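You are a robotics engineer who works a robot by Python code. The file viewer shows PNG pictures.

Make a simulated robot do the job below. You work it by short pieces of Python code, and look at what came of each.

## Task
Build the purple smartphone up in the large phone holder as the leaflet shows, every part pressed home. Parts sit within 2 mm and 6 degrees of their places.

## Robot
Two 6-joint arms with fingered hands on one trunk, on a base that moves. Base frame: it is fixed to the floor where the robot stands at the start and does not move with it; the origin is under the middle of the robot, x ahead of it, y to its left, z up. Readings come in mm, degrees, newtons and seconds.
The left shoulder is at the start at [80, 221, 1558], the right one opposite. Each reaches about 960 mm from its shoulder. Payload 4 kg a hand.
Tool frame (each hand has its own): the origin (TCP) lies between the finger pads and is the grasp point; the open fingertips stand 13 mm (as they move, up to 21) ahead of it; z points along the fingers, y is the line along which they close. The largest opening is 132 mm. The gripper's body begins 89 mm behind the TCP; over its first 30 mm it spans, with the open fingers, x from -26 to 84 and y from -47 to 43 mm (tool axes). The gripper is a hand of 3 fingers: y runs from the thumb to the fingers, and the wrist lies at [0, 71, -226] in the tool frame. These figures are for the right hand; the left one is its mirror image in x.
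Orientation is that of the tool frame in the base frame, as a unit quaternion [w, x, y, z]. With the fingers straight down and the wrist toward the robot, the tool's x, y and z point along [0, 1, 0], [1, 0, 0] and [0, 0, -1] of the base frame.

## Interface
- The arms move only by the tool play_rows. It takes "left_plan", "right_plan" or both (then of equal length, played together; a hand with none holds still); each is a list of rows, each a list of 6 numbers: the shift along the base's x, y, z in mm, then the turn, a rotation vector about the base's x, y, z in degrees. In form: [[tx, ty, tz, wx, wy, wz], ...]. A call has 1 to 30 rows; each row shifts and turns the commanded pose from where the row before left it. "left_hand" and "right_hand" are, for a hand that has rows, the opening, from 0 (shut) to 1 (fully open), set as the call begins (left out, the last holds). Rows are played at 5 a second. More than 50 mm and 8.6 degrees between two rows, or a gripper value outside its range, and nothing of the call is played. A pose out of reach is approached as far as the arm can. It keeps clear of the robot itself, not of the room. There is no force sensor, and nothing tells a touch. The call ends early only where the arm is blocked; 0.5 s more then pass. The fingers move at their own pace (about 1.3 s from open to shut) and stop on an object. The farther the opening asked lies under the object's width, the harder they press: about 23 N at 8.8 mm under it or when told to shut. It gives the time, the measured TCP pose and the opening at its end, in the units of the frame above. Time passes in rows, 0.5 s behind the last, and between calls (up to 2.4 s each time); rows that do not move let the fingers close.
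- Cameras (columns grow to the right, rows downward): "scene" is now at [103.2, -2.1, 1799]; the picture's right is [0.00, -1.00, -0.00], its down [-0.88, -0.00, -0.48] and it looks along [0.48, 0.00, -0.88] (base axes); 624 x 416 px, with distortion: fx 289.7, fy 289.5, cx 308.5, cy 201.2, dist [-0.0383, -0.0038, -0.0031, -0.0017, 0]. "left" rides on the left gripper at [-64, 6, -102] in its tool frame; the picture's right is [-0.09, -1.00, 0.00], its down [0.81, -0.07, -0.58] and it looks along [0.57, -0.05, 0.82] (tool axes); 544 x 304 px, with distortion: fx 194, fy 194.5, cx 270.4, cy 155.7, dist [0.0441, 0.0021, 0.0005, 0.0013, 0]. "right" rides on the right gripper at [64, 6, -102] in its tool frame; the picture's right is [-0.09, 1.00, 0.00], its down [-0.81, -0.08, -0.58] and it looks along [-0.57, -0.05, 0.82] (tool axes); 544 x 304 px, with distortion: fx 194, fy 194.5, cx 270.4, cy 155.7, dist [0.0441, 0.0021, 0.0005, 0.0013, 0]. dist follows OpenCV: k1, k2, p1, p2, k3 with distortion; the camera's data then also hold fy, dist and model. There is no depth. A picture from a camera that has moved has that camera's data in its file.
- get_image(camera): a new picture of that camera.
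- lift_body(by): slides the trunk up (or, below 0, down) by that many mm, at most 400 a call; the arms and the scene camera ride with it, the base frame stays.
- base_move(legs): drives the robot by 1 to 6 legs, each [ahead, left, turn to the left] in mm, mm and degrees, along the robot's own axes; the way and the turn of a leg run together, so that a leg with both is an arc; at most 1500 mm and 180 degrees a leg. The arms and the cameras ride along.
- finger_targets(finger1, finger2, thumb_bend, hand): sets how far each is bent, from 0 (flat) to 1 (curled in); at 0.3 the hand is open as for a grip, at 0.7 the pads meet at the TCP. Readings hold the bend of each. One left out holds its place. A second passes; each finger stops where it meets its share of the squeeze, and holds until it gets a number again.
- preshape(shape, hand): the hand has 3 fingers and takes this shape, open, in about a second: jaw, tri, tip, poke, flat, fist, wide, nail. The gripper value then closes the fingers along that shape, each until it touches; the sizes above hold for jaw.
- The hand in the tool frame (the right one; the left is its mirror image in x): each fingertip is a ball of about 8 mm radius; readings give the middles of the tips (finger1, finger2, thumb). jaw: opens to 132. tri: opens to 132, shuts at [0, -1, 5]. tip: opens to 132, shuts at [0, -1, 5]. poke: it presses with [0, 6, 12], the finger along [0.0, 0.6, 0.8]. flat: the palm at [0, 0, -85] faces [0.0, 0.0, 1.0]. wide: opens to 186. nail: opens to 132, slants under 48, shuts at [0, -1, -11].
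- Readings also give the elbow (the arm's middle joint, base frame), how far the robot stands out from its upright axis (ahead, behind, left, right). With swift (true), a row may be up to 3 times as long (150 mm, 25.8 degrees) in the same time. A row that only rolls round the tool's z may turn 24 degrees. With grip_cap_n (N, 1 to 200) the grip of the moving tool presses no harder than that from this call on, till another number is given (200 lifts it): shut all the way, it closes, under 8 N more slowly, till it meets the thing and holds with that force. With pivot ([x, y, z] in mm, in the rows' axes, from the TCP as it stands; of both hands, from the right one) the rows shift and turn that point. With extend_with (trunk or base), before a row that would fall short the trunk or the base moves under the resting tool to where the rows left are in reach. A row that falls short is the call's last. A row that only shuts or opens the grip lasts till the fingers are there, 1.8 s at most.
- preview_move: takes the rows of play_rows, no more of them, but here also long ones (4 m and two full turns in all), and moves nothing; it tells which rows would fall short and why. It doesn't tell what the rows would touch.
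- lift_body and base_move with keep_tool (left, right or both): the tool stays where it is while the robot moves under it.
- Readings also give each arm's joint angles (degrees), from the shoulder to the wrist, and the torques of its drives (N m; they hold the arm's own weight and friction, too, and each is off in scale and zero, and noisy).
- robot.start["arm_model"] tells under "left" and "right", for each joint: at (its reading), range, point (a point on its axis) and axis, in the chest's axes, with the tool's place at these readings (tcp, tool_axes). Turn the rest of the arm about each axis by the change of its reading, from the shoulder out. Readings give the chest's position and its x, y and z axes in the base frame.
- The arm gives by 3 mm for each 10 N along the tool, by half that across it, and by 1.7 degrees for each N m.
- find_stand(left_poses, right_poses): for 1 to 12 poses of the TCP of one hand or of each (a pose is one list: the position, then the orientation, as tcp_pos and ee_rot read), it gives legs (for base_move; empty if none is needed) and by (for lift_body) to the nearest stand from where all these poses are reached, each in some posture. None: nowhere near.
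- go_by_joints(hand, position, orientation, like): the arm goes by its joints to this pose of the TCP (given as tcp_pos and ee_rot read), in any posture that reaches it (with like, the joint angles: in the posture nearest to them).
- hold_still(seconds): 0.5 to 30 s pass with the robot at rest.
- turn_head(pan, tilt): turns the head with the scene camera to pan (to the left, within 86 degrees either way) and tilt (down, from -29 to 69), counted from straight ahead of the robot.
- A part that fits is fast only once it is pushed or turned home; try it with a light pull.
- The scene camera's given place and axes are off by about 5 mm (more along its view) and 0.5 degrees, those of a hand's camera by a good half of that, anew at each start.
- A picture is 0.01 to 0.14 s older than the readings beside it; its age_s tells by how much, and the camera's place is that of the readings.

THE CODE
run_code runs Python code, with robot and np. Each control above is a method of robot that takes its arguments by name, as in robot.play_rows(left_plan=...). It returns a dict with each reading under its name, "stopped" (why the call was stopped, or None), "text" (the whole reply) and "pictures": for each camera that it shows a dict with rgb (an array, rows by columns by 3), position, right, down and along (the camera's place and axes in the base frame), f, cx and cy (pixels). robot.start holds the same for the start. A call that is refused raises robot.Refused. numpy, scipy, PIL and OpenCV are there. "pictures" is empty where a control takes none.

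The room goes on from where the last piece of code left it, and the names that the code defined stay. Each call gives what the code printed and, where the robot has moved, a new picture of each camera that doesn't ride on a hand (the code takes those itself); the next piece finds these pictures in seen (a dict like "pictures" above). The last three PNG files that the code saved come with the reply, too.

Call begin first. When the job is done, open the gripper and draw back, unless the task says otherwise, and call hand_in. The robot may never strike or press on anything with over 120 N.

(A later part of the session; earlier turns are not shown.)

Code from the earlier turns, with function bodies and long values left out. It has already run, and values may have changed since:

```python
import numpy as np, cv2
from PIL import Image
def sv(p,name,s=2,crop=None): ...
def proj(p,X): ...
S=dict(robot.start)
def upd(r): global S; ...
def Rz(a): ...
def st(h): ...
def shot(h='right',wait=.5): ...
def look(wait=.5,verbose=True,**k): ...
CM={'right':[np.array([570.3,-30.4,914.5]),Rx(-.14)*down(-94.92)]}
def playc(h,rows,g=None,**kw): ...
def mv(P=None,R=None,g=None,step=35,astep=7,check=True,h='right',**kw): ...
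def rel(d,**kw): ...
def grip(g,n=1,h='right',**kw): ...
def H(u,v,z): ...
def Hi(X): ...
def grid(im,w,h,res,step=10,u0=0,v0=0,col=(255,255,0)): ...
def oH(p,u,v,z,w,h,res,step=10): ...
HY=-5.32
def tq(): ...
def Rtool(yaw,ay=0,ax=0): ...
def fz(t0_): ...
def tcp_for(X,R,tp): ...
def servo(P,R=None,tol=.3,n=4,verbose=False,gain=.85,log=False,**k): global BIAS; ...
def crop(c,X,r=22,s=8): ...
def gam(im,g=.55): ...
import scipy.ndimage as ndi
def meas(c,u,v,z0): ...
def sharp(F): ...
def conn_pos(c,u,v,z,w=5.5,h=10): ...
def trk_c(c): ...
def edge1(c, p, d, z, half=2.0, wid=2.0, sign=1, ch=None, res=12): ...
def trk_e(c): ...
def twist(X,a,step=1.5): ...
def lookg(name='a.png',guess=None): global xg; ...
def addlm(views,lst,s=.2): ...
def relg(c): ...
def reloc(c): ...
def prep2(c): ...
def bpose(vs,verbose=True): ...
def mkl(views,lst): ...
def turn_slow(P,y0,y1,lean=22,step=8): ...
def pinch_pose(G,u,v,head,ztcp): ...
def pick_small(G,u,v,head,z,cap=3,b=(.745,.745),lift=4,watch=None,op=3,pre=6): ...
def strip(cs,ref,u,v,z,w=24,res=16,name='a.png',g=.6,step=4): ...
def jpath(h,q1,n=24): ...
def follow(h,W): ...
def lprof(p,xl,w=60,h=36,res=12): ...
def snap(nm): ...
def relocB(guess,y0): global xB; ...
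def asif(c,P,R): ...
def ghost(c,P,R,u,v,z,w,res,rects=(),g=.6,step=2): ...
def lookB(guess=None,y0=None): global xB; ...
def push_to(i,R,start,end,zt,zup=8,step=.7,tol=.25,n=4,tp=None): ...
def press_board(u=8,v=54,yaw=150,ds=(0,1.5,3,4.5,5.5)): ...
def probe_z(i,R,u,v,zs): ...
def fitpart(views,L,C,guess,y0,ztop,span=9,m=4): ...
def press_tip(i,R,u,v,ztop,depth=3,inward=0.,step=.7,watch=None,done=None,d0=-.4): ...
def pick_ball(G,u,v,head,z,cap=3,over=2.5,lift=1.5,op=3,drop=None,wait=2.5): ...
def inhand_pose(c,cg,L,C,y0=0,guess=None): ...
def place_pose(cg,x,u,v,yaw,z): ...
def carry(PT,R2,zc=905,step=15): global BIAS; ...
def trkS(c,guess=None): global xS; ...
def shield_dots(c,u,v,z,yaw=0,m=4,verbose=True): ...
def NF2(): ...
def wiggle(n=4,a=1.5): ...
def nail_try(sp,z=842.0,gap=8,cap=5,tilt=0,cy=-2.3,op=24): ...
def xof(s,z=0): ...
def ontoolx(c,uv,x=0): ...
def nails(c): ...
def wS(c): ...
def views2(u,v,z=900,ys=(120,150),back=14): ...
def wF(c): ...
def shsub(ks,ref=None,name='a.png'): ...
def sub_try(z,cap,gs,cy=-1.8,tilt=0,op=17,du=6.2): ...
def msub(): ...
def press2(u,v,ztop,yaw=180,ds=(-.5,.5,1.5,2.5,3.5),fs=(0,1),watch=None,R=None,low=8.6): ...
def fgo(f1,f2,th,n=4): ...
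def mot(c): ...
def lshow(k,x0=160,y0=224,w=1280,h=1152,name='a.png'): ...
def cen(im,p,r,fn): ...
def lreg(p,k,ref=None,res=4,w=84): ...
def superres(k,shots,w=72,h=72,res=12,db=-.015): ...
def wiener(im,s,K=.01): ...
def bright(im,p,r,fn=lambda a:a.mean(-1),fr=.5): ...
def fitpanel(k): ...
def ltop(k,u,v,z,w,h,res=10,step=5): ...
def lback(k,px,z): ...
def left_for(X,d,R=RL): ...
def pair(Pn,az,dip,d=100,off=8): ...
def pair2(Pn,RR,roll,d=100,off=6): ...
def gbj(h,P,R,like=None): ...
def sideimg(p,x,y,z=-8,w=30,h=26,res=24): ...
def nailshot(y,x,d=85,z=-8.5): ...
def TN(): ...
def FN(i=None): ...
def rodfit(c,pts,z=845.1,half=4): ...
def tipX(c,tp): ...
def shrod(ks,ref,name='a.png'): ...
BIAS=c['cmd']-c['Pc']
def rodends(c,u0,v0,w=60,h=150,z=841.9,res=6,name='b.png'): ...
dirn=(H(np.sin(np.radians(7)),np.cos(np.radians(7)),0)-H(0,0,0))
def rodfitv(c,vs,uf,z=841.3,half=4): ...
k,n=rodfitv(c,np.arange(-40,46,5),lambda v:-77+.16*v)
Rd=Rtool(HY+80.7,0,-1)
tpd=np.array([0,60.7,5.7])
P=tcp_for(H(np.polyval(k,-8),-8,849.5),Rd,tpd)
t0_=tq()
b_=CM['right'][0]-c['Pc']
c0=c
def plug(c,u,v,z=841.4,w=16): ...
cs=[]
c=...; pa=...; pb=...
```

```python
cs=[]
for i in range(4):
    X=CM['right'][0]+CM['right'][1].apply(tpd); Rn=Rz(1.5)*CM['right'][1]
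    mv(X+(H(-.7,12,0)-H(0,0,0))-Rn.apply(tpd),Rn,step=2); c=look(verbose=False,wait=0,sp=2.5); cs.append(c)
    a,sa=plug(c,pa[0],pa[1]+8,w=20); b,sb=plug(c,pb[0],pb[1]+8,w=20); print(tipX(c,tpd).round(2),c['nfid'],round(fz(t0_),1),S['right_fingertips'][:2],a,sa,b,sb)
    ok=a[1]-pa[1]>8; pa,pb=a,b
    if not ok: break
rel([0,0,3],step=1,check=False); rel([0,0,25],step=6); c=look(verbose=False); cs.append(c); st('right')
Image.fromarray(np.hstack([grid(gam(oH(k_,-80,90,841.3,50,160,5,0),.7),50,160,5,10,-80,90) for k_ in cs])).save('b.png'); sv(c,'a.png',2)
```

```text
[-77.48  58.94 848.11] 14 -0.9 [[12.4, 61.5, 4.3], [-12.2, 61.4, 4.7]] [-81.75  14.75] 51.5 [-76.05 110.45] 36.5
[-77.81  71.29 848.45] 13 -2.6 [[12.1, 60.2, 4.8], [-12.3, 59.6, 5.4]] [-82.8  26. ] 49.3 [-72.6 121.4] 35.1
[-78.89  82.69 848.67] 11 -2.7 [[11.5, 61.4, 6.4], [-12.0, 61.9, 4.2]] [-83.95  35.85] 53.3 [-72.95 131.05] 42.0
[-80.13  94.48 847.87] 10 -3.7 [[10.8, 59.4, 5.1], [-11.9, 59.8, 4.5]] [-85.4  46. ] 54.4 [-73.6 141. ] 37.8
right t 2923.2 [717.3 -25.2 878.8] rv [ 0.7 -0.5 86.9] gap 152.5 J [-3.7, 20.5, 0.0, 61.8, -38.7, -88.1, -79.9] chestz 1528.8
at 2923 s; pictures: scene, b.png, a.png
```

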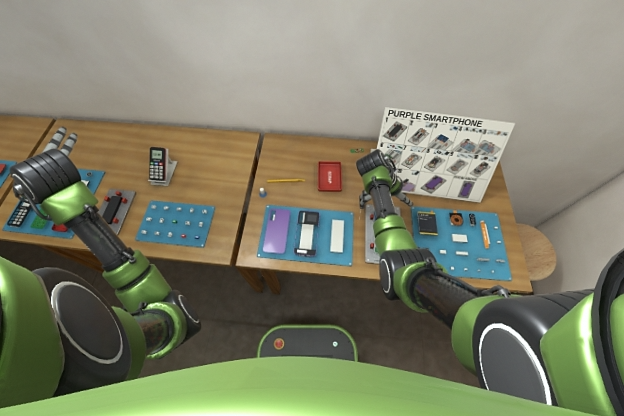

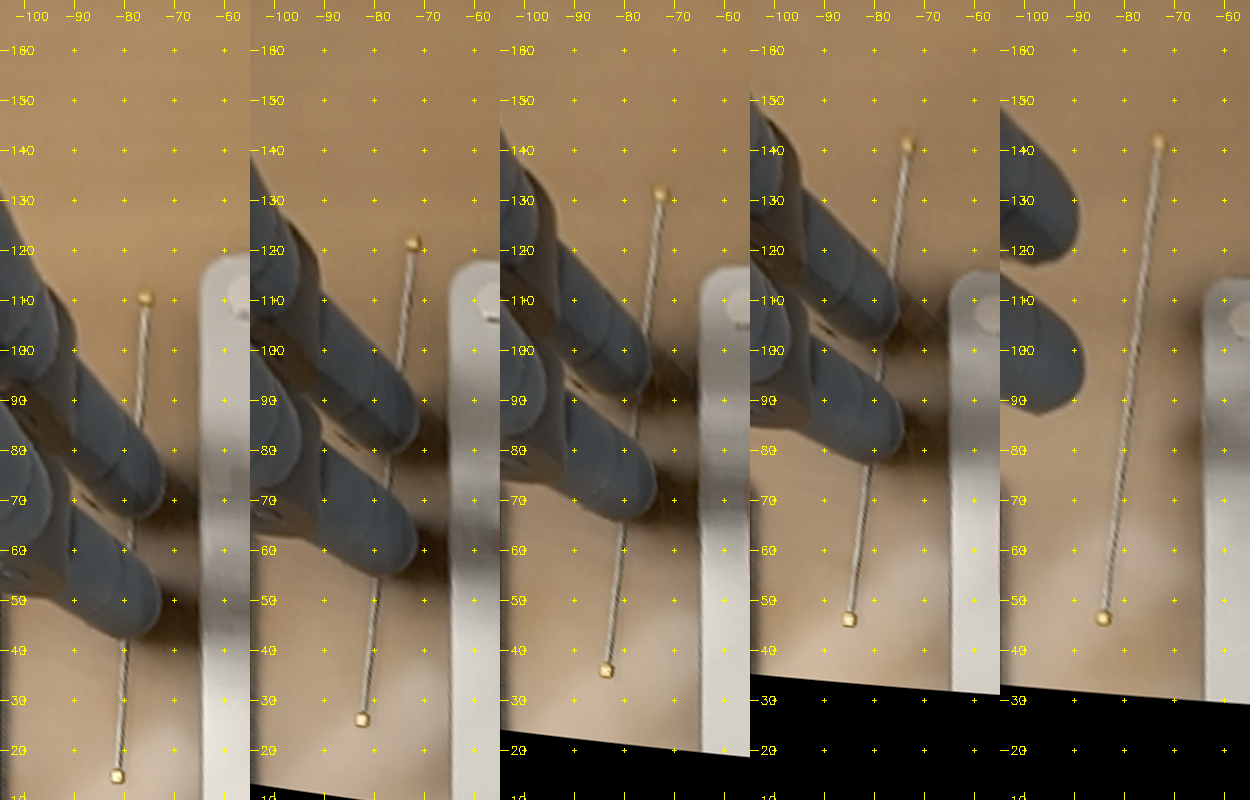

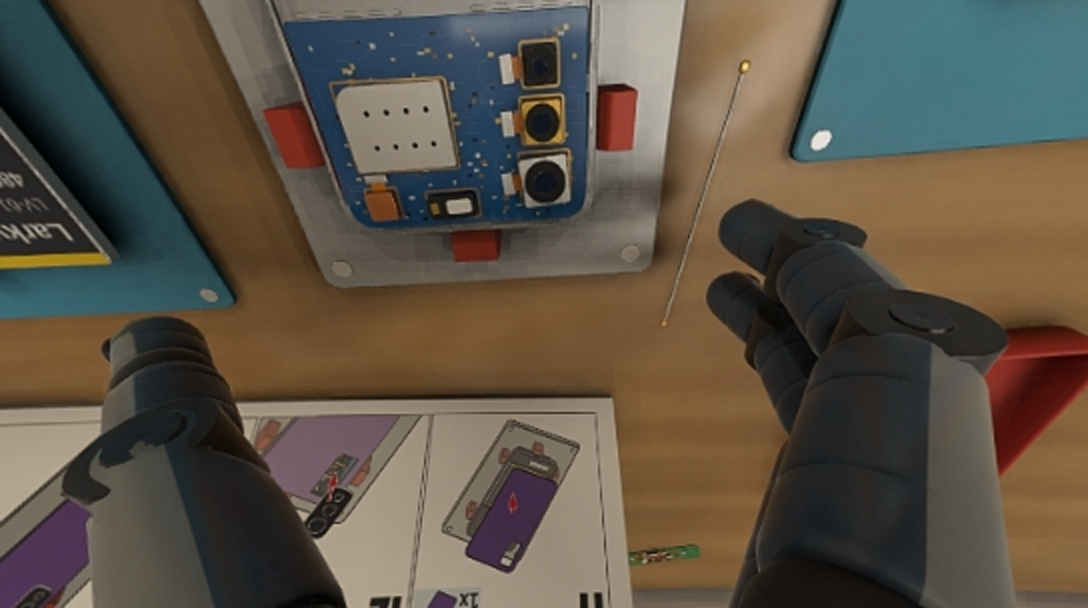

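```python
k,n=rodfitv(c,np.arange(52,138,5),lambda v:-84.3+.117*(v-46.3)); print(k,n,np.degrees(np.arctan(k[0]))); pa,_=plug(c,-84.3,46.3); pb,_=plug(c,-73.2,141.5); print(pa,pb)
rel([0,0,20]); upd(robot.preshape(shape='nail',hand='right')); grip(20/132,8,grip_cap_n=200); grip(7/132,6); print(S['right_fingertips'],S['right_finger_gap'])
gv=124.; ry=-np.degrees(np.arctan(k[0])); Rp=Rtool(HY+90+ry,0,-6)
P=tcp_for(H(np.polyval(k,gv),gv,841.2),Rp,[0,-1.5,-2]); P[2]=838.
mv(np.r_[P[:2],900],Rp,step=15); mv(P+BIAS+[0,0,20],Rp,step=8); c1=servo(P+[0,0,20],Rp,n=2)
mv(P+BIAS+[0,0,7],Rp,step=3,check=False); c2=servo(P+[0,0,7],Rp,n=2); t0_=tq(); b_=CM['right'][0]-c2['Pc']
cs=[]
for dz in (4,2.5,1.5,.7,0):
    mv(P+b_+[0,0,dz],Rp,step=1.5,check=False); c=look(verbose=False,wait=0,sp=2.5); cs.append(c)
    F=fz(t0_); print(dz,Hi(c['Pc']).round(2),c['nfid'],'F',round(F,1),S['right_fingertips'])
    if F>6: break
sv(c,'a.png',2)
Image.fromarray(np.hstack([gam(crop(c,c['Pc']+c['Rcor'].apply([0,0,-3]),r=50,s=6),.6) for c in (c2,cs[-1])])).save('b.png')
```

```text
[  0.12231476 -90.52027051] 18 6.9734805277814
[-84.45  46.35] [-73.25 141.45]
[[11.2, 11.4, -10.8], [-11.6, 12.0, -11.2], [-0.7, -13.0, -12.7]] 7.5
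servo [-76.53, 124.48, 858.43] [83.26, 5.94, -0.93] err [-0.23  0.53 -0.43] n 4 bias [0.5 0.7 1.1]
servo [-77.28, 124.19, 845.25] [83.29, 5.84, -1.17] err [-0.   -0.24 -0.25] n 3 bias [-0.1 -0.   0.5]
4 [-76.15 124.48 841.6 ] 3 F -0.9 [[11.2, 11.4, -10.8], [-11.6, 12.0, -11.2], [-0.7, -13.0, -12.7]]
2.5 [-76.5  124.07 840.67] 3 F -1.9 [[11.2, 11.4, -10.8], [-11.6, 12.0, -11.2], [-0.7, -13.0, -12.7]]
1.5 [-77.13 124.77 839.48] 3 F -0.7 [[11.2, 11.4, -10.8], [-11.6, 12.0, -11.2], [-0.7, -13.0, -12.7]]
0.7 [-76.58 124.47 839.18] 3 F -0.0 [[11.2, 11.4, -10.8], [-11.6, 12.0, -11.2], [-0.2, -12.5, -12.4]]
0 [-76.34 124.53 838.81] 3 F 2.9 [[11.2, 11.4, -10.8], [-11.6, 12.0, -11.2], [-0.4, -12.3, -13.2]]
at 2944 s; pictures: scene, a.png, b.png
```

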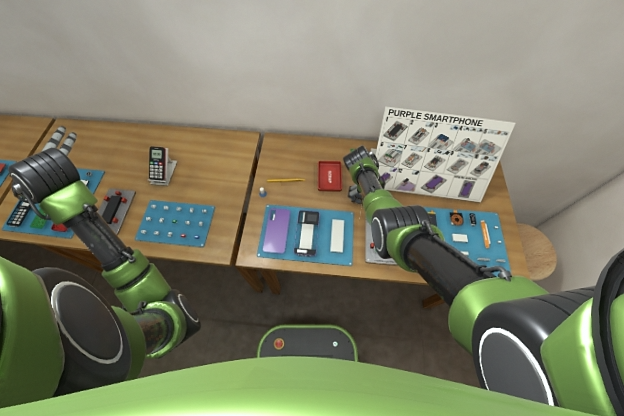

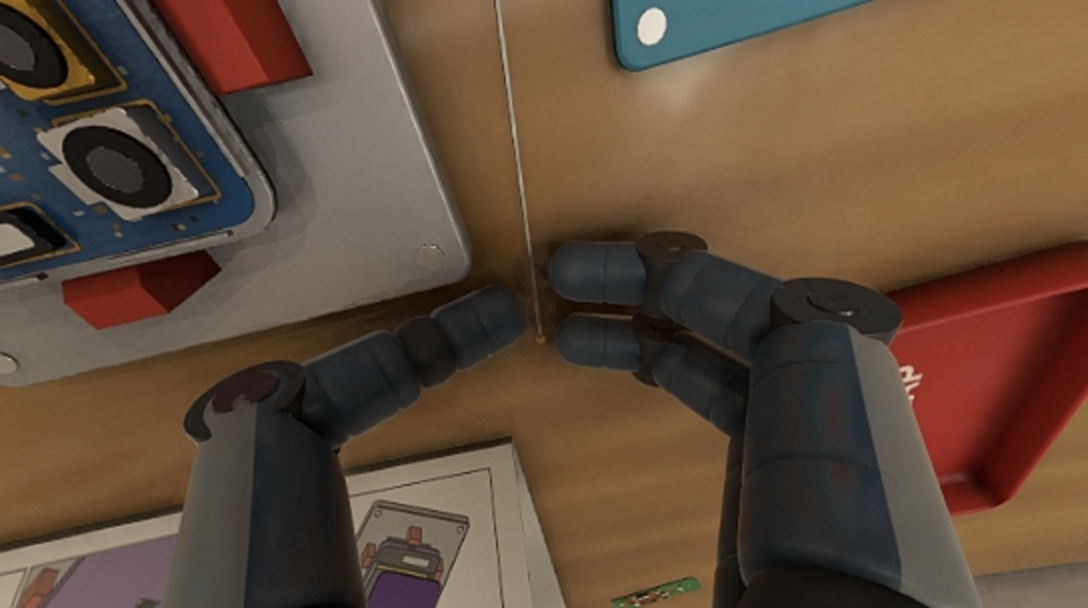

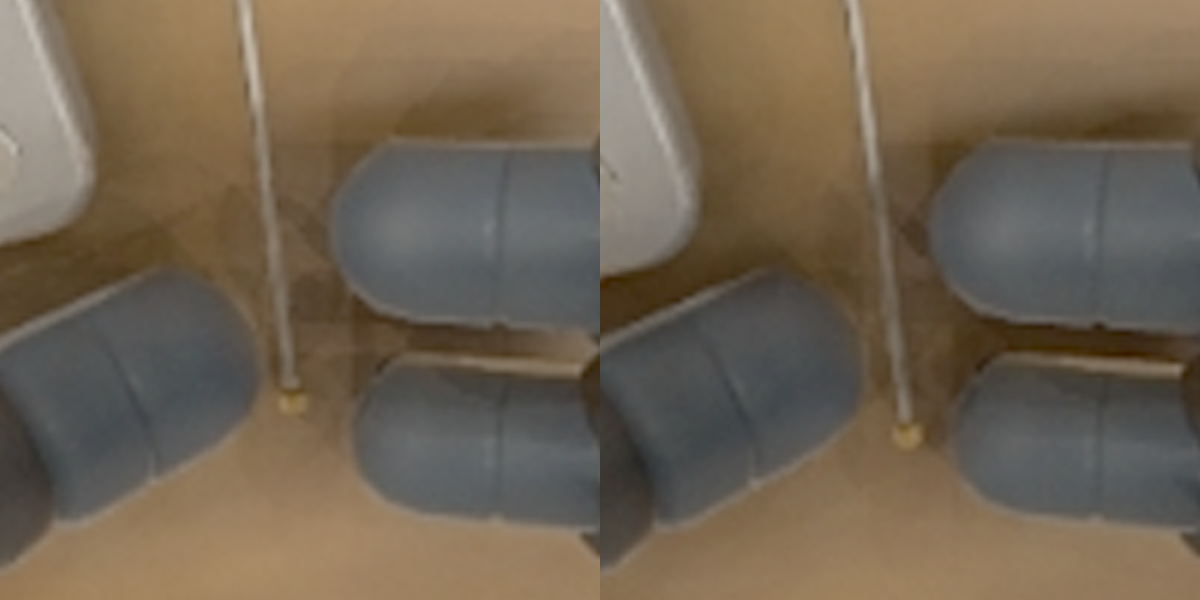

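```python
rel([0,0,-.8],check=False); c=look(verbose=False,wait=0,sp=2.5); print(Hi(c['Pc']).round(2),round(fz(t0_),1),S['right_fingertips']); cs=[c]
grip(0,2,grip_cap_n=5); c=look(verbose=False,wait=0,sp=2.5); cs.append(c); print(S['time'],Hi(c['Pc']).round(2),round(fz(t0_),1),S['right_fingertips'],S['right_finger_gap'])
upd(robot.hold_still(seconds=1)); c=look(verbose=False,wait=0,sp=2.5); cs.append(c); print(S['time'],Hi(c['Pc']).round(2),round(fz(t0_),1),S['right_fingertips'],S['right_finger_gap'])
sv(c,'a.png',2)
Image.fromarray(np.hstack([gam(crop(c,c['Pc']+c['Rcor'].apply([0,0,-3]),r=50,s=5),.6) for c in cs])).save('b.png')
```

```text
[-75.98 124.47 838.56] 2.8 [[11.2, 11.4, -10.8], [-11.6, 12.0, -11.2], [-0.4, -12.3, -13.2]]
2945.6 [-76.3  124.14 836.82] 0.9 [[12.1, 5.6, -11.7], [-11.5, 6.0, -12.2], [-0.3, -4.6, -14.4]] 0.0
2946.6 [-76.75 124.21 837.04] -0.5 [[12.1, 3.9, -11.3], [-12.1, 2.9, -11.7], [-0.6, -5.5, -12.9]] 0.0
at 2947 s; pictures: scene, a.png, b.png
```

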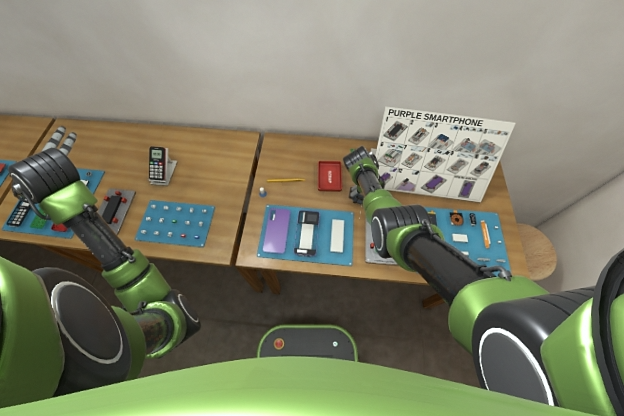

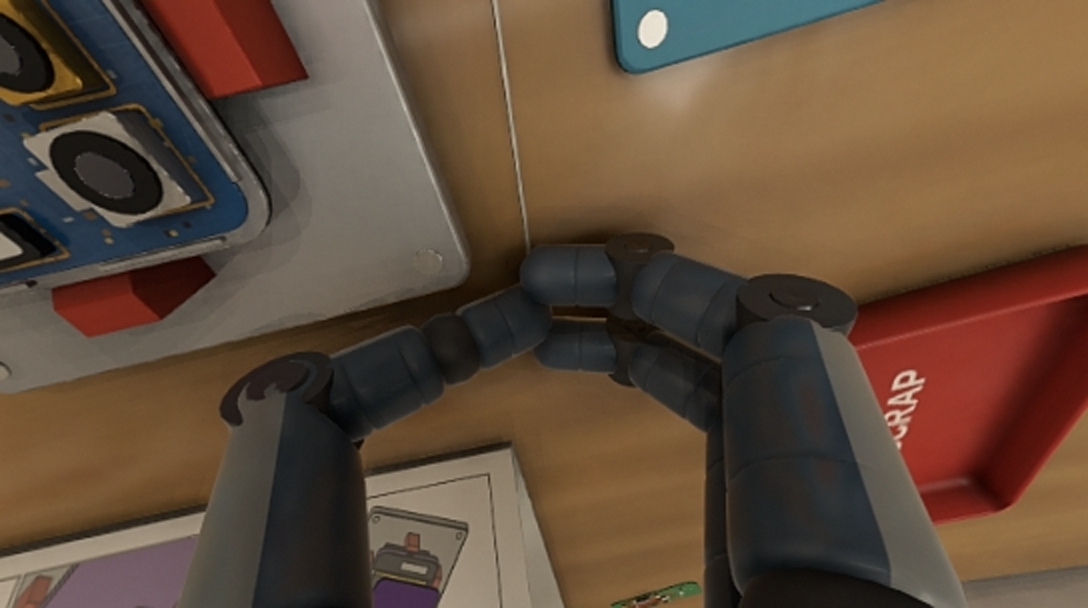

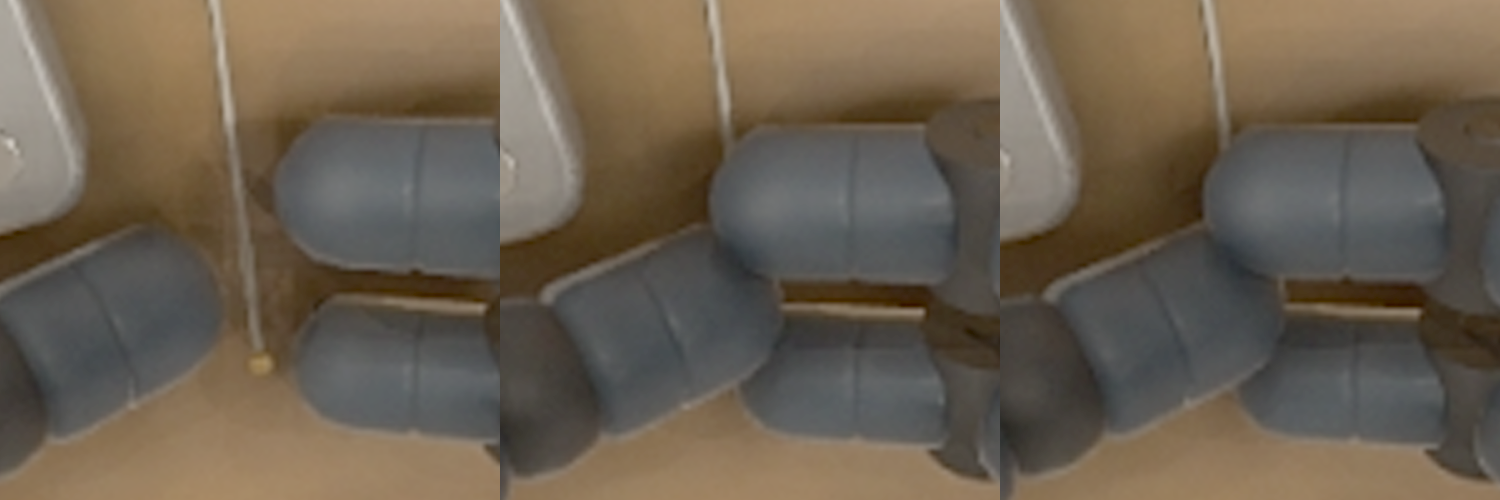

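```python
def rodtool(c,xs=(25,35,45),z=-2.6):
    # rod's y in the tool frame if it lay at tool z
    out=[]
    for x in xs:
        s=np.arange(-9,7,1/12); X=np.array([c['Pc']+c['Rcor'].apply([x+b,a,z]) for a in s for b in np.linspace(-2,2,5)]); uv=proj(c,X).astype(np.float32)
        g=cv2.remap(c['rgb'].astype(np.float32),uv[:,:1],uv[:,1:],cv2.INTER_CUBIC).reshape(len(s),5,3).mean(1)[:,2]; d=ndi.gaussian_filter1d(g,4)-ndi.gaussian_filter1d(g,16); out.append((round(s[d.argmax()],2),round(float(d.max()))))
    return out
cs=[c]; print(rodtool(c))
rel([0,0,8],step=4,check=False); c=look(verbose=False,wait=0,sp=2.5); cs.append(c); print(S['time'],Hi(c['Pc']).round(2),S['right_fingertips'],rodtool(c))
for i in range(2):
    upd(robot.hold_still(seconds=1.5)); c=look(verbose=False,wait=0,sp=2.5); cs.append(c); print(S['time'],Hi(c['Pc']).round(2),S['right_fingertips'],rodtool(c))
rel([0,0,-6.5],step=3,check=False)
Image.fromarray(np.hstack([gam(cv2.resize(c['rgb'][:200,215:315],None,fx=3.5,fy=3.5,interpolation=cv2.INTER_CUBIC),.6) for c in cs])).save('b.png')
```

```text
[(np.float64(-1.25), 32), (np.float64(-1.5), 32), (np.float64(-1.58), 35)]
2947.4 [-76.18 123.64 843.4 ] [[12.1, 3.9, -11.3], [-12.1, 2.9, -11.7], [-0.6, -5.5, -12.9]] [(np.float64(-0.83), 28), (np.float64(-1.0), 37), (np.float64(-1.08), 36)]
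2948.9 [-76.21 123.97 843.86] [[12.1, 3.9, -11.3], [-12.1, 2.9, -11.7], [-0.6, -5.5, -12.9]] [(np.float64(-0.92), 25), (np.float64(-1.08), 36), (np.float64(-1.17), 35)]
2950.4 [-76.23 123.98 843.85] [[12.1, 3.9, -11.3], [-12.1, 2.9, -11.7], [-0.6, -5.5, -12.9]] [(np.float64(-0.92), 27), (np.float64(-1.08), 38), (np.float64(-1.25), 38)]
at 2951 s; pictures: scene, b.png
```

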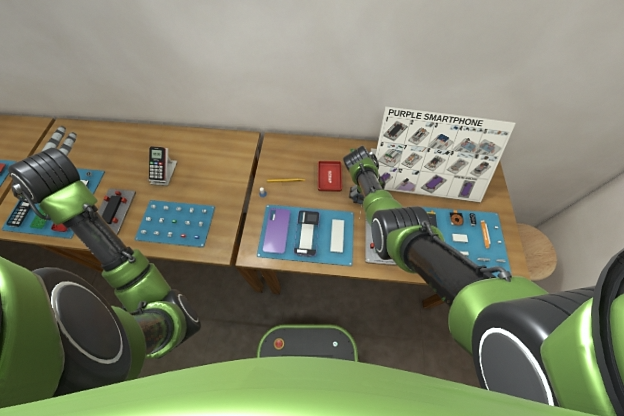

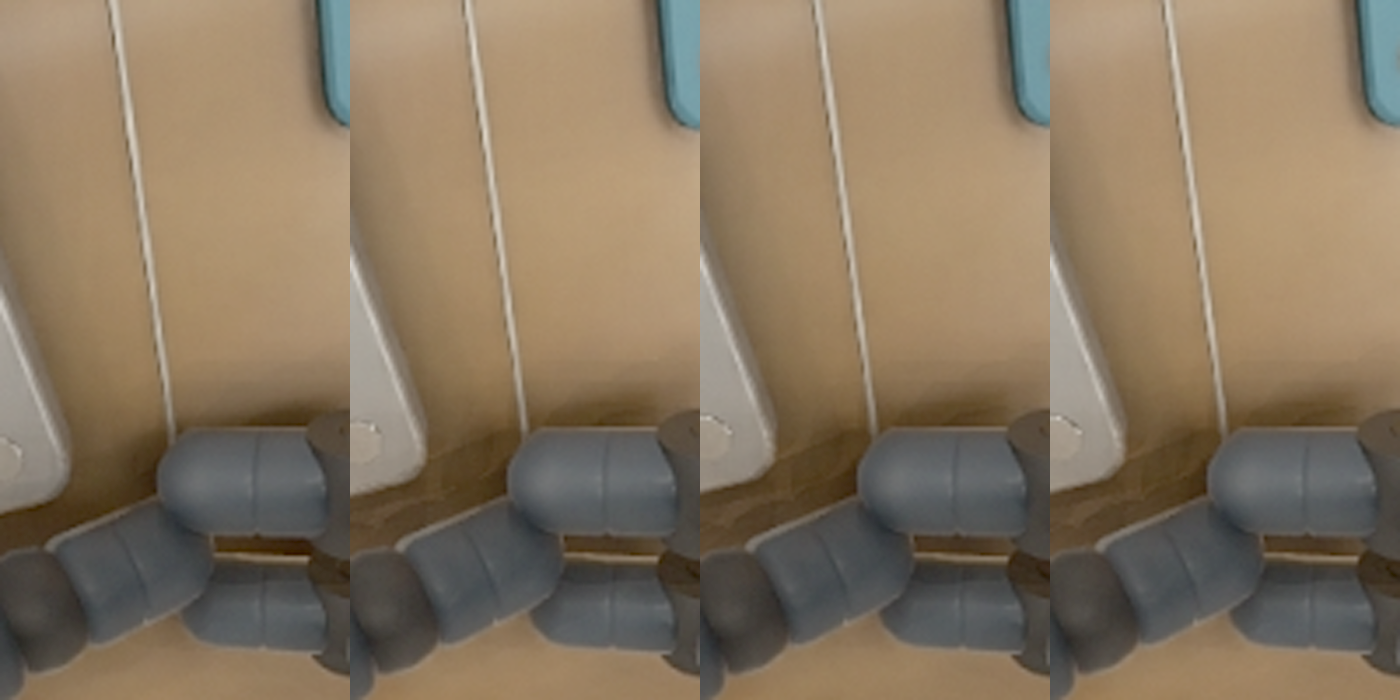

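```python
rel([0,0,6.5],step=3,check=False); ca=look(verbose=False,wait=0,sp=2.5)
rel(H(-3,0,0)-H(0,0,0),step=3,check=False); cb=look(verbose=False,wait=0,sp=2.5)
for c in (ca,cb): print(Hi(c['Pc']).round(2),S['right_fingertips'],[(float(a),b) for a,b in rodtool(c)])
Image.fromarray(np.hstack([gam(cv2.resize(c['rgb'][:200,215:315],None,fx=3.5,fy=3.5,interpolation=cv2.INTER_CUBIC),.6) for c in (ca,cb)])).save('b.png')
```

```text
[-76.7  124.14 844.97] [[12.1, 3.9, -11.3], [-12.1, 2.9, -11.7], [-0.6, -5.5, -12.9]] [(-1.42, 29), (-1.58, 30), (-1.67, 34)]
[-78.96 124.15 844.08] [[12.1, 3.9, -11.3], [-12.1, 2.9, -11.7], [-0.6, -5.5, -12.9]] [(-3.58, 34), (-3.67, 34), (-3.83, 33)]
at 2953 s; pictures: scene, b.png
```

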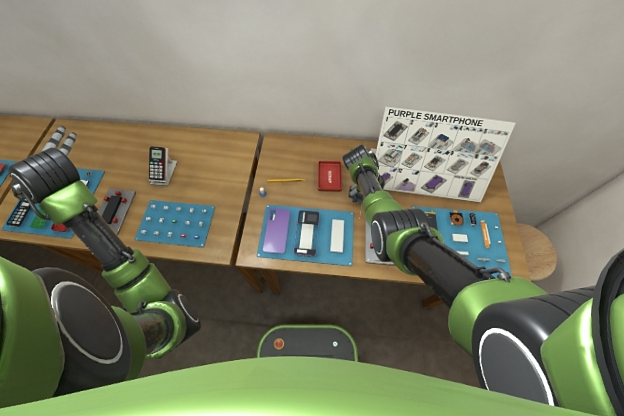

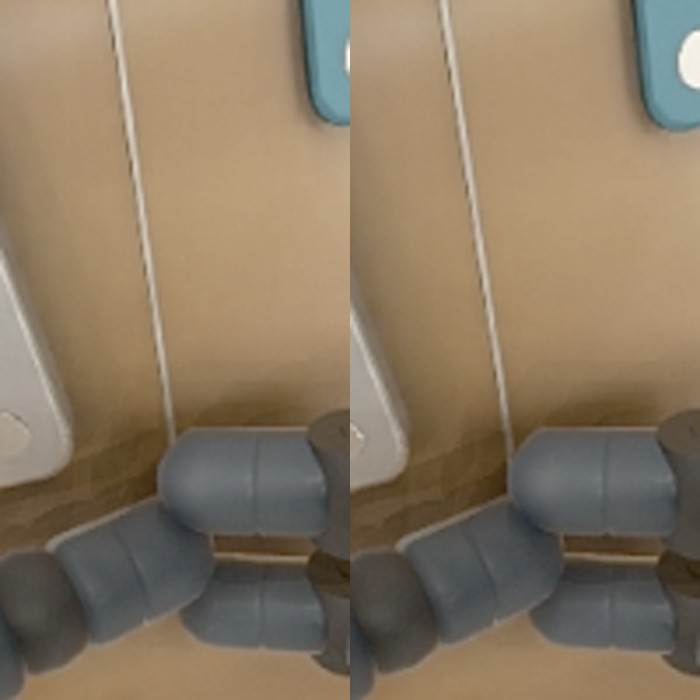

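```python
def rt(c): return [float(a) for a,b in rodtool(c)]
def rod_try(cap,z,gv=124.,tilt=-6,watch=3):
    global k,Rp,P
    grip(8/132,5,grip_cap_n=200); c=look(verbose=False)
    k,n=rodfitv(c,np.arange(gv-44,gv-18,3),lambda v:np.polyval(k,v)); Rp=Rtool(HY+90-np.degrees(np.arctan(k[0])),0,tilt); print('line',k,n)
    P=tcp_for(H(np.polyval(k,gv),gv,841.2),Rp,[0,-1.,-2]); P[2]=z
    mv(P+BIAS+[0,0,8],Rp,step=3,check=False); c2=servo(P+[0,0,8],Rp,n=1); t0_=tq(); b_=.5*(CM['right'][0]-c2['Pc'])+.5*BIAS
    mv(P+b_,Rp,step=2,check=False); c=look(verbose=False,wait=0,sp=2.5); print('down',Hi(c['Pc']).round(2),round(fz(t0_),1),S['right_fingertips'],rt(c))
    grip(0,2,grip_cap_n=cap); upd(robot.hold_still(seconds=1)); c=look(verbose=False,wait=0,sp=2.5); out=[c]; print('shut',Hi(c['Pc']).round(2),round(fz(t0_),1),S['right_fingertips'],rt(c))
    playc('right',[[0,0,3,0,0,0]]*2+[[float(x) for x in H(-3,0,1)-H(0,0,0)]+[0,0,0]]); t_=S['time']
    for i in range(watch):
        c=look(verbose=False,wait=0,sp=2.5); out.append(c); print(round(S['time']-t_,1),Hi(c['Pc']).round(2),S['right_fingertips'],rt(c))
        if rt(c)[0]<rt(out[0])[0]-1.3: print('not held'); break
        upd(robot.hold_still(seconds=1.5))
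    return out
cs=rod_try(12,836.)
Image.fromarray(np.hstack([gam(cv2.resize(c['rgb'][:200,215:315],None,fx=3.5,fy=3.5,interpolation=cv2.INTER_CUBIC),.6) for c in cs])).save('b.png')
```

```text
line [  0.11259254 -89.42212236] 9
servo [-75.92, 124.55, 843.97] [83.7, 5.79, -1.4] err [-0.35  0.77  0.03] n 3 bias [-0.3  0.4  1. ]
down [-75.82 123.85 838.49] 6.9 [[11.7, 12.6, -10.4], [-11.3, 11.5, -11.5], [0.2, -13.4, -13.1]] [-0.08, 0.0, 0.0]
shut [-76.57 123.54 836.76] 2.8 [[11.8, 3.0, -12.5], [-12.1, 4.8, -11.3], [-0.5, -4.5, -14.2]] [0.83, 1.5, 2.25]
0.0 [-79.68 123.88 843.36] [[12.0, 3.3, -11.9], [-11.9, 2.2, -12.5], [-0.3, -4.2, -14.0]] [0.25, 5.5, 6.92]
2.0 [-79.53 123.81 843.27] [[12.5, 2.2, -11.4], [-12.0, 2.8, -11.4], [0.0, -4.2, -12.7]] [6.92, 6.92, 6.92]
3.8 [-79.56 123.82 843.26] [[12.5, 2.2, -11.4], [-12.0, 2.8, -11.4], [0.0, -4.2, -12.7]] [6.92, 6.42, 6.92]
at 2968 s; pictures: scene, b.png
```

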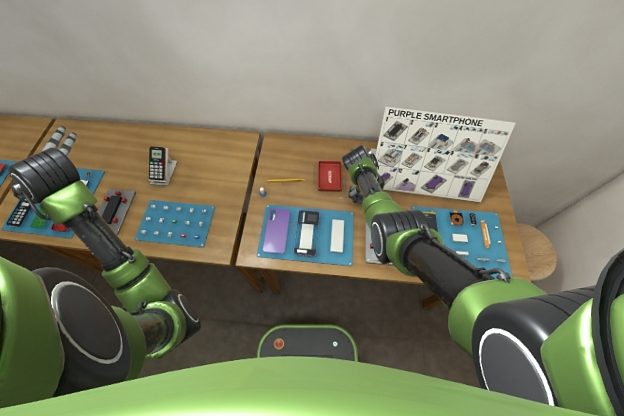

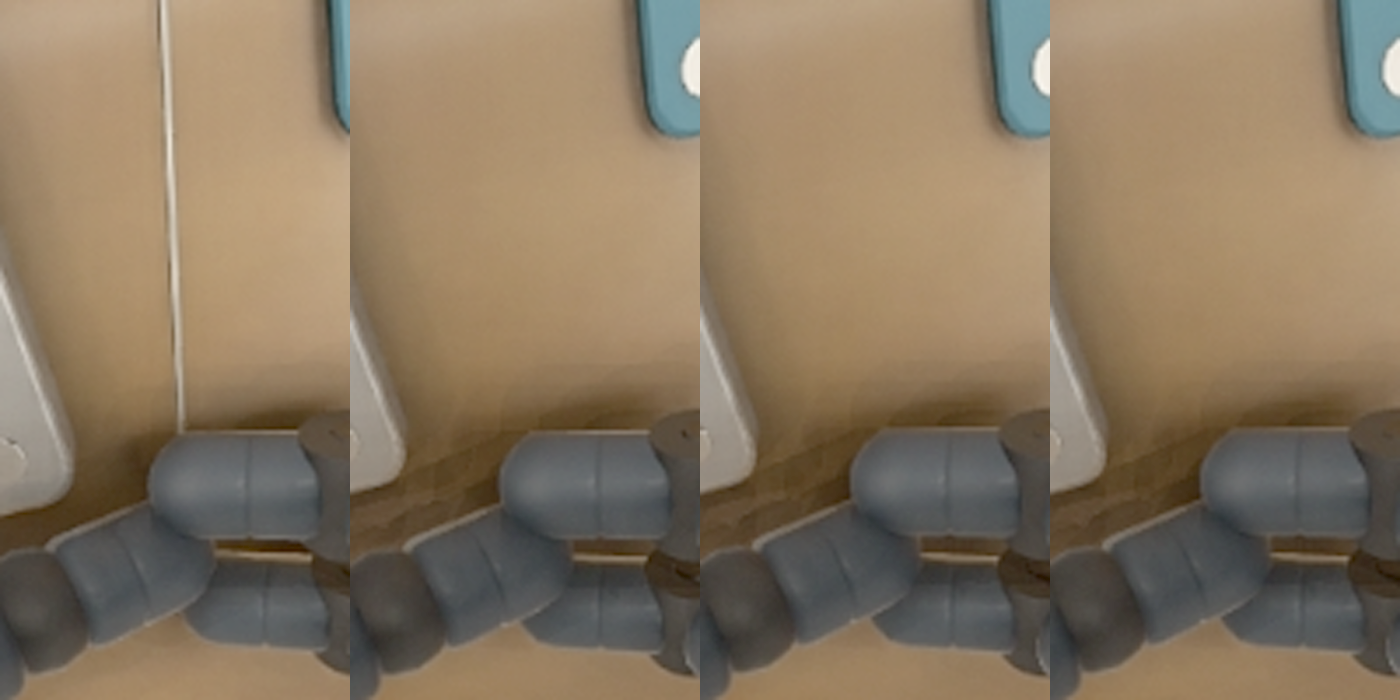

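```python
sv(cs[1],'c.png',2)
rel([0,0,30],step=8); grip(100/132,4,grip_cap_n=200); mv(H(-70,70,930),Rtool(HY+90),step=20); c=look(verbose=False); sv(c,'a.png',2)
sv(shot('scene',0) if False else robot.get_image(camera='scene')['pictures']['scene'],'b.png',4,crop=(240,120,520,300))
```

```text
at 2975 s; pictures: scene, c.png, a.png, b.png
```

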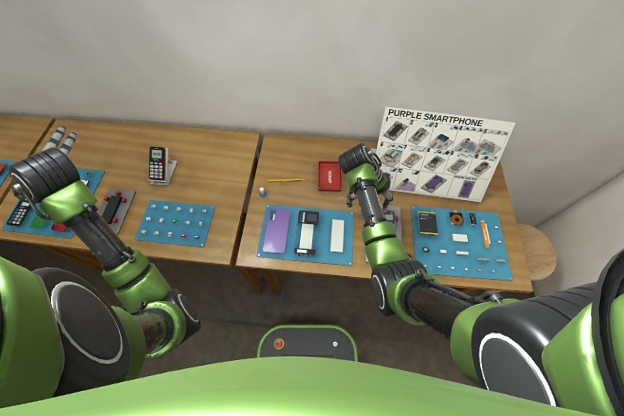

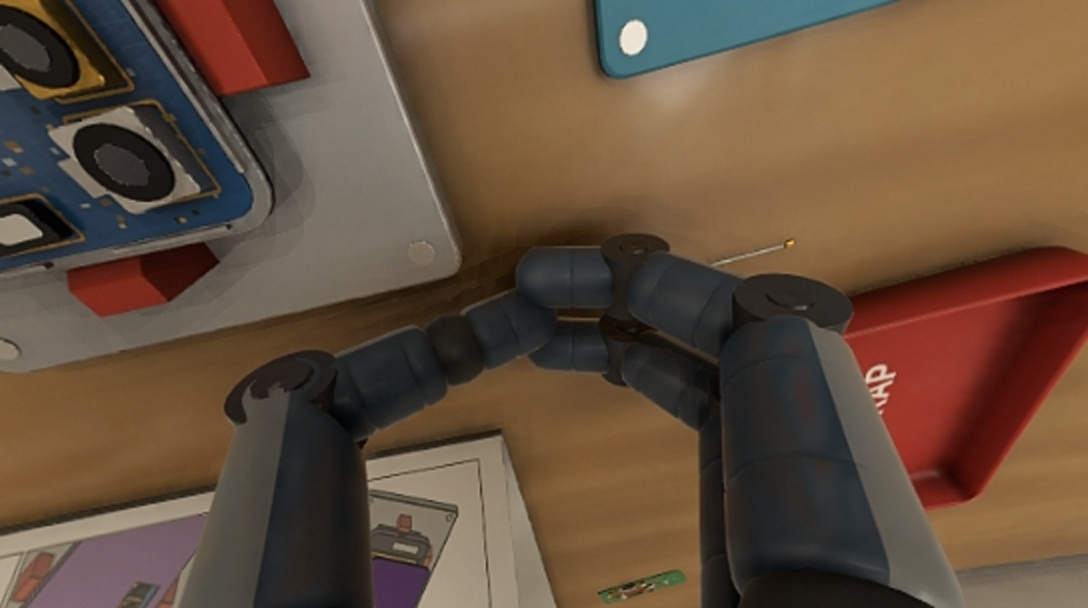

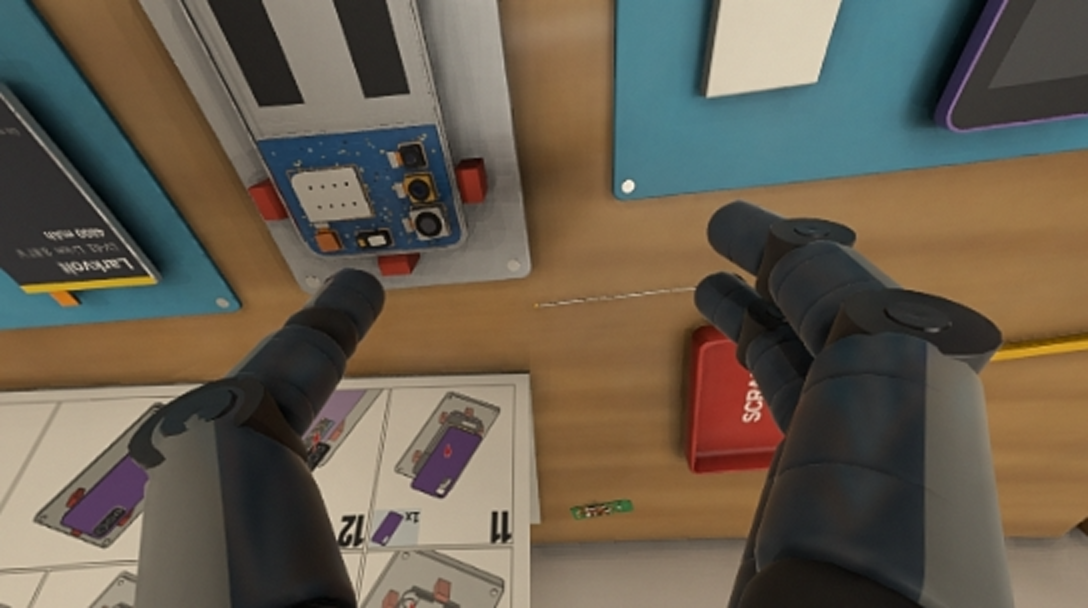

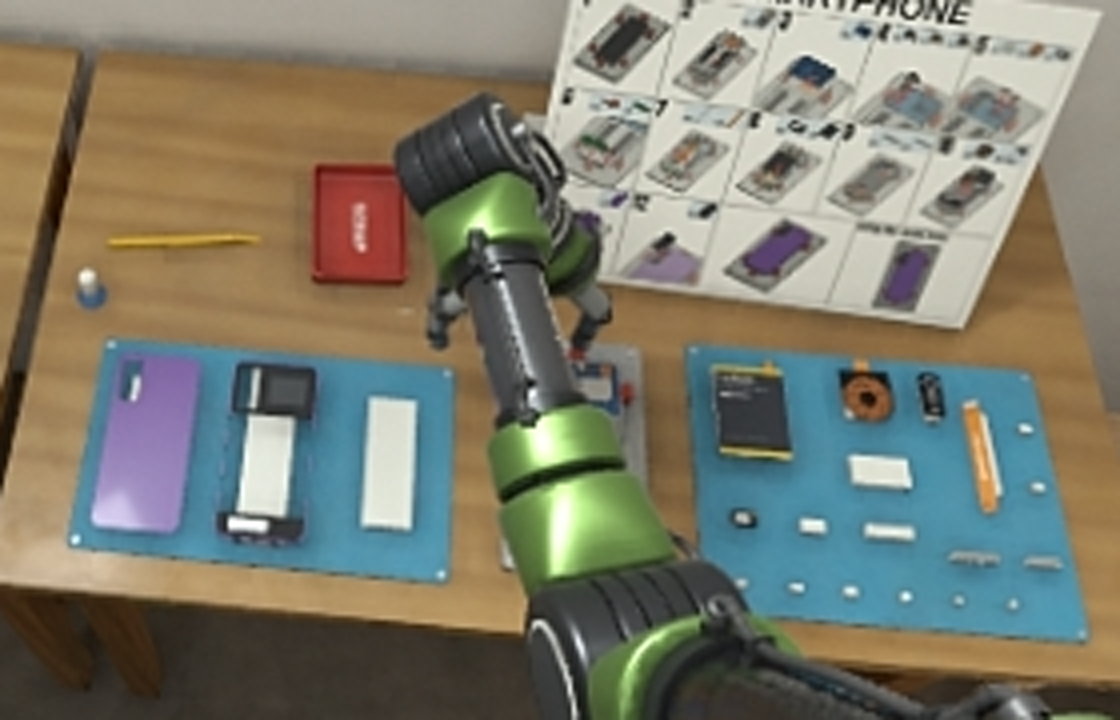

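```python
grip(30/132,4); mv(H(-105,110,900),Rtool(HY+150),step=15,astep=6); mv(H(-108,118,890),Rtool(HY+178),step=15,astep=6); c=look(); st('right'); sv(c,'a.png',2)
Image.fromarray(grid(gam(oH(c,-120,130,841.2,200,160,5,0),.7),200,160,5,10,-120,130)).save('b.png')
```

```text
loc {'hTL': 0.08, 'lTR': 0.04} {'frisL': (2, 0.02), 'frisR': (9, 0.01), 'frisB': (4, -0.01), 'plateL': (5, -0.04)} d [-1.03 -0.26  0.17  0.01  0.03 -0.02] sig [0.11 0.11 0.35 0.13 0.1  0.04]
right t 2981.7 [747.5  60.3 889.6] rv [  0.    0.  172.4] gap 29.6 J [-7.5, 12.4, 0.0, 75.1, -12.9, -49.1, -159.8] chestz 1525.7
at 2982 s; pictures: scene, a.png, b.png
```

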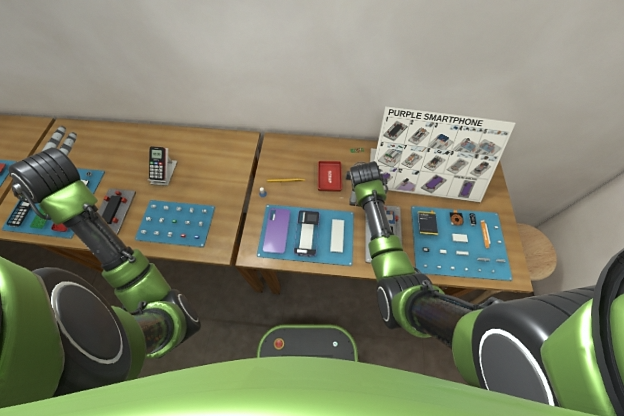

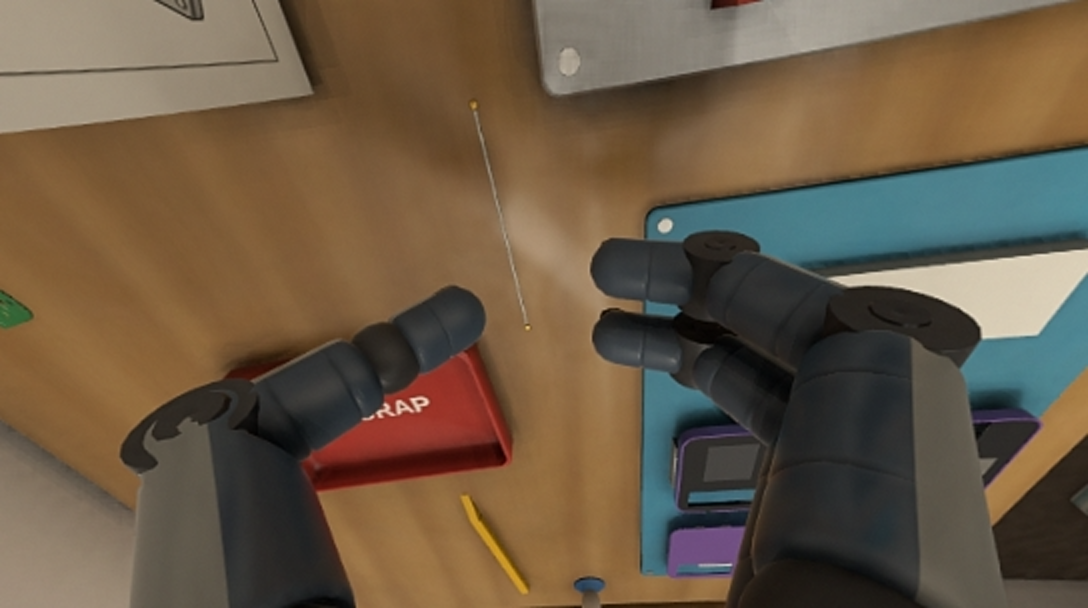

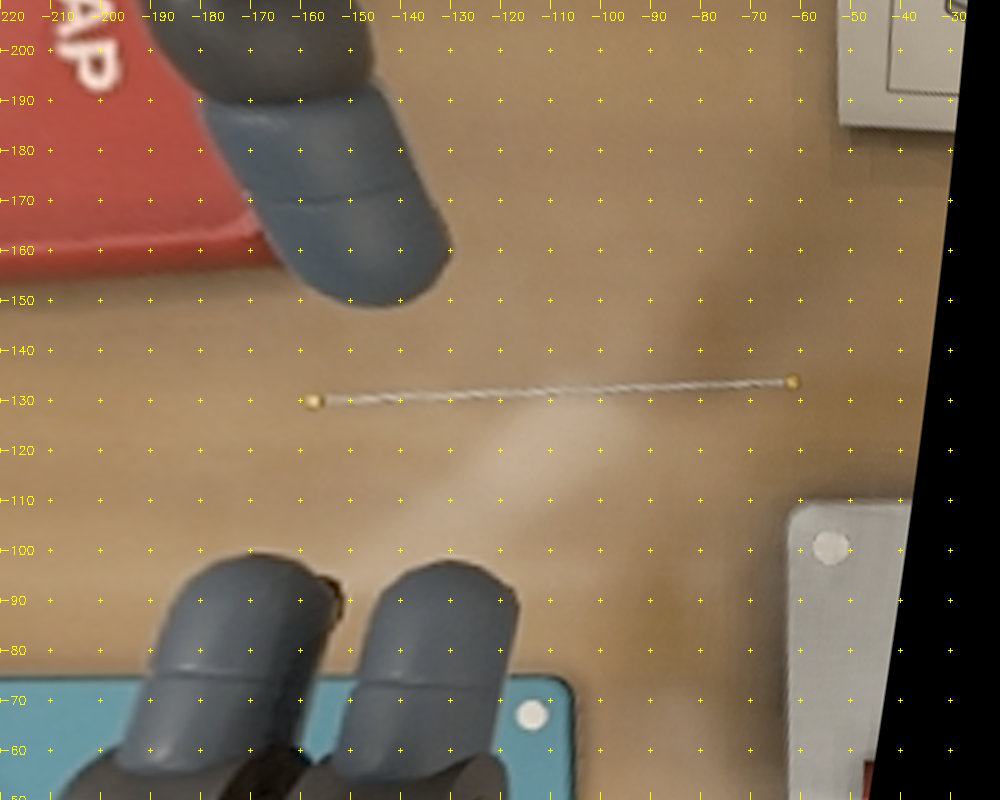

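```python
def cage_pose(u,v,yaw,z=837.2,tilt=-1):
    R=Rtool(HY+yaw,0,tilt); P=tcp_for(H(u,v,841.2),R,[0,-1.5,-3.]); P[2]=z; return P,R
grip(7/132,6,grip_cap_n=200)
P,R=cage_pose(-109.4,131.8,182.3)
mv(P+BIAS+[0,0,20],R,step=10); servo(P+[0,0,20],R,n=1); mv(P+BIAS+[0,0,7],R,step=4,check=False); c2=servo(P+[0,0,7],R,n=1); t0_=tq(); b_=BIAS.copy()
mv(P+b_+[0,0,1.5],R,step=2,check=False); c=look(verbose=False,wait=0,sp=2.5); print('down',Hi(c['Pc']).round(2),c['nfid'],round(fz(t0_),1),S['right_fingertips'],rt(c)); cs=[c]
grip(0,2,grip_cap_n=4); mv(P+b_,R,step=1,check=False); c=look(verbose=False,wait=0,sp=2.5); cs.append(c); print('shut',Hi(c['Pc']).round(2),c['nfid'],round(fz(t0_),1),S['right_fingertips'],rt(c))
P,R=cage_pose(-110.5,133,174); mv(P+b_,R,step=1,astep=1.5,check=False); c=look(verbose=False,wait=0,sp=2.5); cs.append(c); print('turn',Hi(c['Pc']).round(2),c['nfid'],round(fz(t0_),1),S['right_fingertips'],rt(c))
Image.fromarray(np.hstack([gam(cv2.resize(c['rgb'][:240,205:325],None,fx=3,fy=3,interpolation=cv2.INTER_CUBIC),.6) for c in cs])).save('b.png')
```

```text
servo [-109.16, 129.72, 857.02] [182.2, 0.2, 1.17] err [0.54 0.13 0.18] n 2 bias [-0.3  0.4  1. ]
servo [-109.61, 130.33, 844.47] [182.18, 0.18, 1.12] err [-0.1  -0.26 -0.27] n 2 bias [-0.3  0.4  1. ]
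down [-108.72  129.29  839.3 ] 2 -0.5 [[12.0, 10.8, -11.6], [-11.7, 12.0, -11.0], [-0.3, -13.1, -12.2]] [-2.75, -2.75, -2.75]
shut [-108.52  129.42  838.12] 2 -0.1 [[11.9, 5.3, -11.3], [-11.7, 5.1, -10.9], [0.3, -4.7, -12.4]] [-2.33, -2.33, -2.25]
turn [-109.72  130.47  838.26] 3 2.7 [[11.9, 5.3, -11.3], [-11.7, 5.1, -10.9], [0.5, -3.8, -12.4]] [-5.0, -6.33, -7.5]
at 2994 s; pictures: scene, b.png
```

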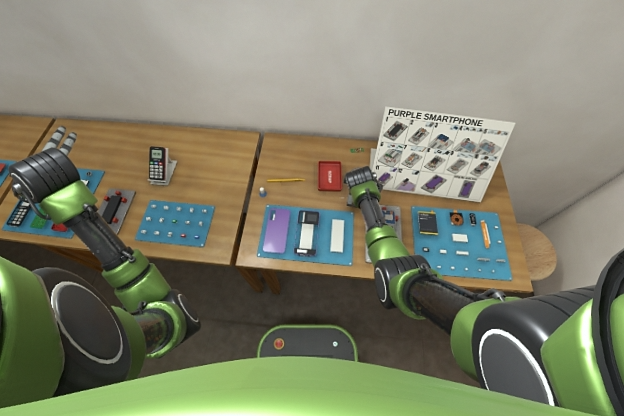

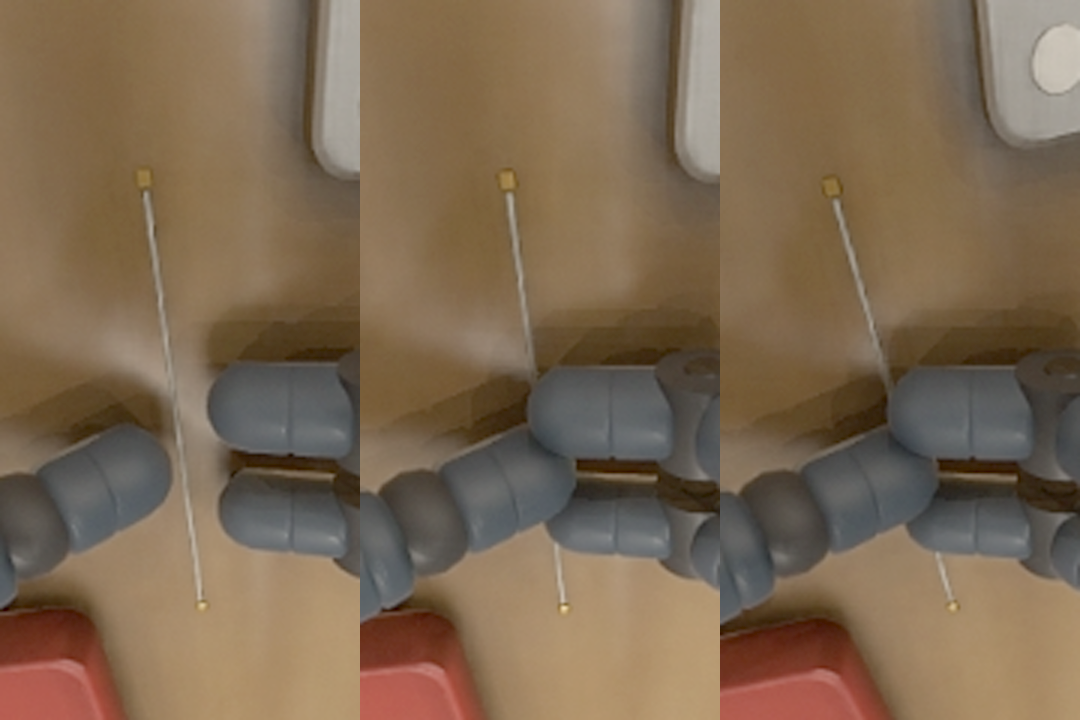

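```python
def rodang(c,xs=(24,32,40),z=-3.):
    out=[]
    for x in xs:
        s=np.arange(-18,12,1/8); X=np.array([c['Pc']+c['Rcor'].apply([x+b,a,z]) for a in s for b in np.linspace(-1.5,1.5,3)]); uv=proj(c,X).astype(np.float32)
        g=cv2.remap(c['rgb'].astype(np.float32),uv[:,:1],uv[:,1:],cv2.INTER_CUBIC).reshape(len(s),3,3).mean(1)[:,2]; d=ndi.gaussian_filter1d(g,3)-ndi.gaussian_filter1d(g,10); out.append(s[d.argmax()])
    k=np.polyfit(xs,out,1); return round(float(np.degrees(np.arctan(k[0]))),1),round(float(k[1]),2),np.round(out,1).tolist()
cs=[]
for u,v,y in ((-112,134,166),(-111,133.5,156),(-109.5,133,144),(-108,132,130)):
    P,R=cage_pose(u,v,y,z=836.6); mv(P+b_,R,step=1,astep=2,check=False); c=look(verbose=False,wait=0,sp=2.5); cs.append(c); a=rodang(c)
    print(y,Hi(c['Pc']).round(2),c['nfid'],S['right_fingertips'],a)
    if abs(a[0])>14: break
Image.fromarray(np.hstack([gam(cv2.resize(c['rgb'][:240,205:325],None,fx=3,fy=3,interpolation=cv2.INTER_CUBIC),.6) for c in cs])).save('b.png')
```

```text
166 [-110.76  131.68  838.04] 2 [[11.9, 5.3, -11.3], [-11.7, 5.1, -10.9], [0.3, -4.1, -14.2]] (-16.1, -1.08, [-8.0, -10.4, -12.6])
at 2995 s; pictures: scene, b.png
```

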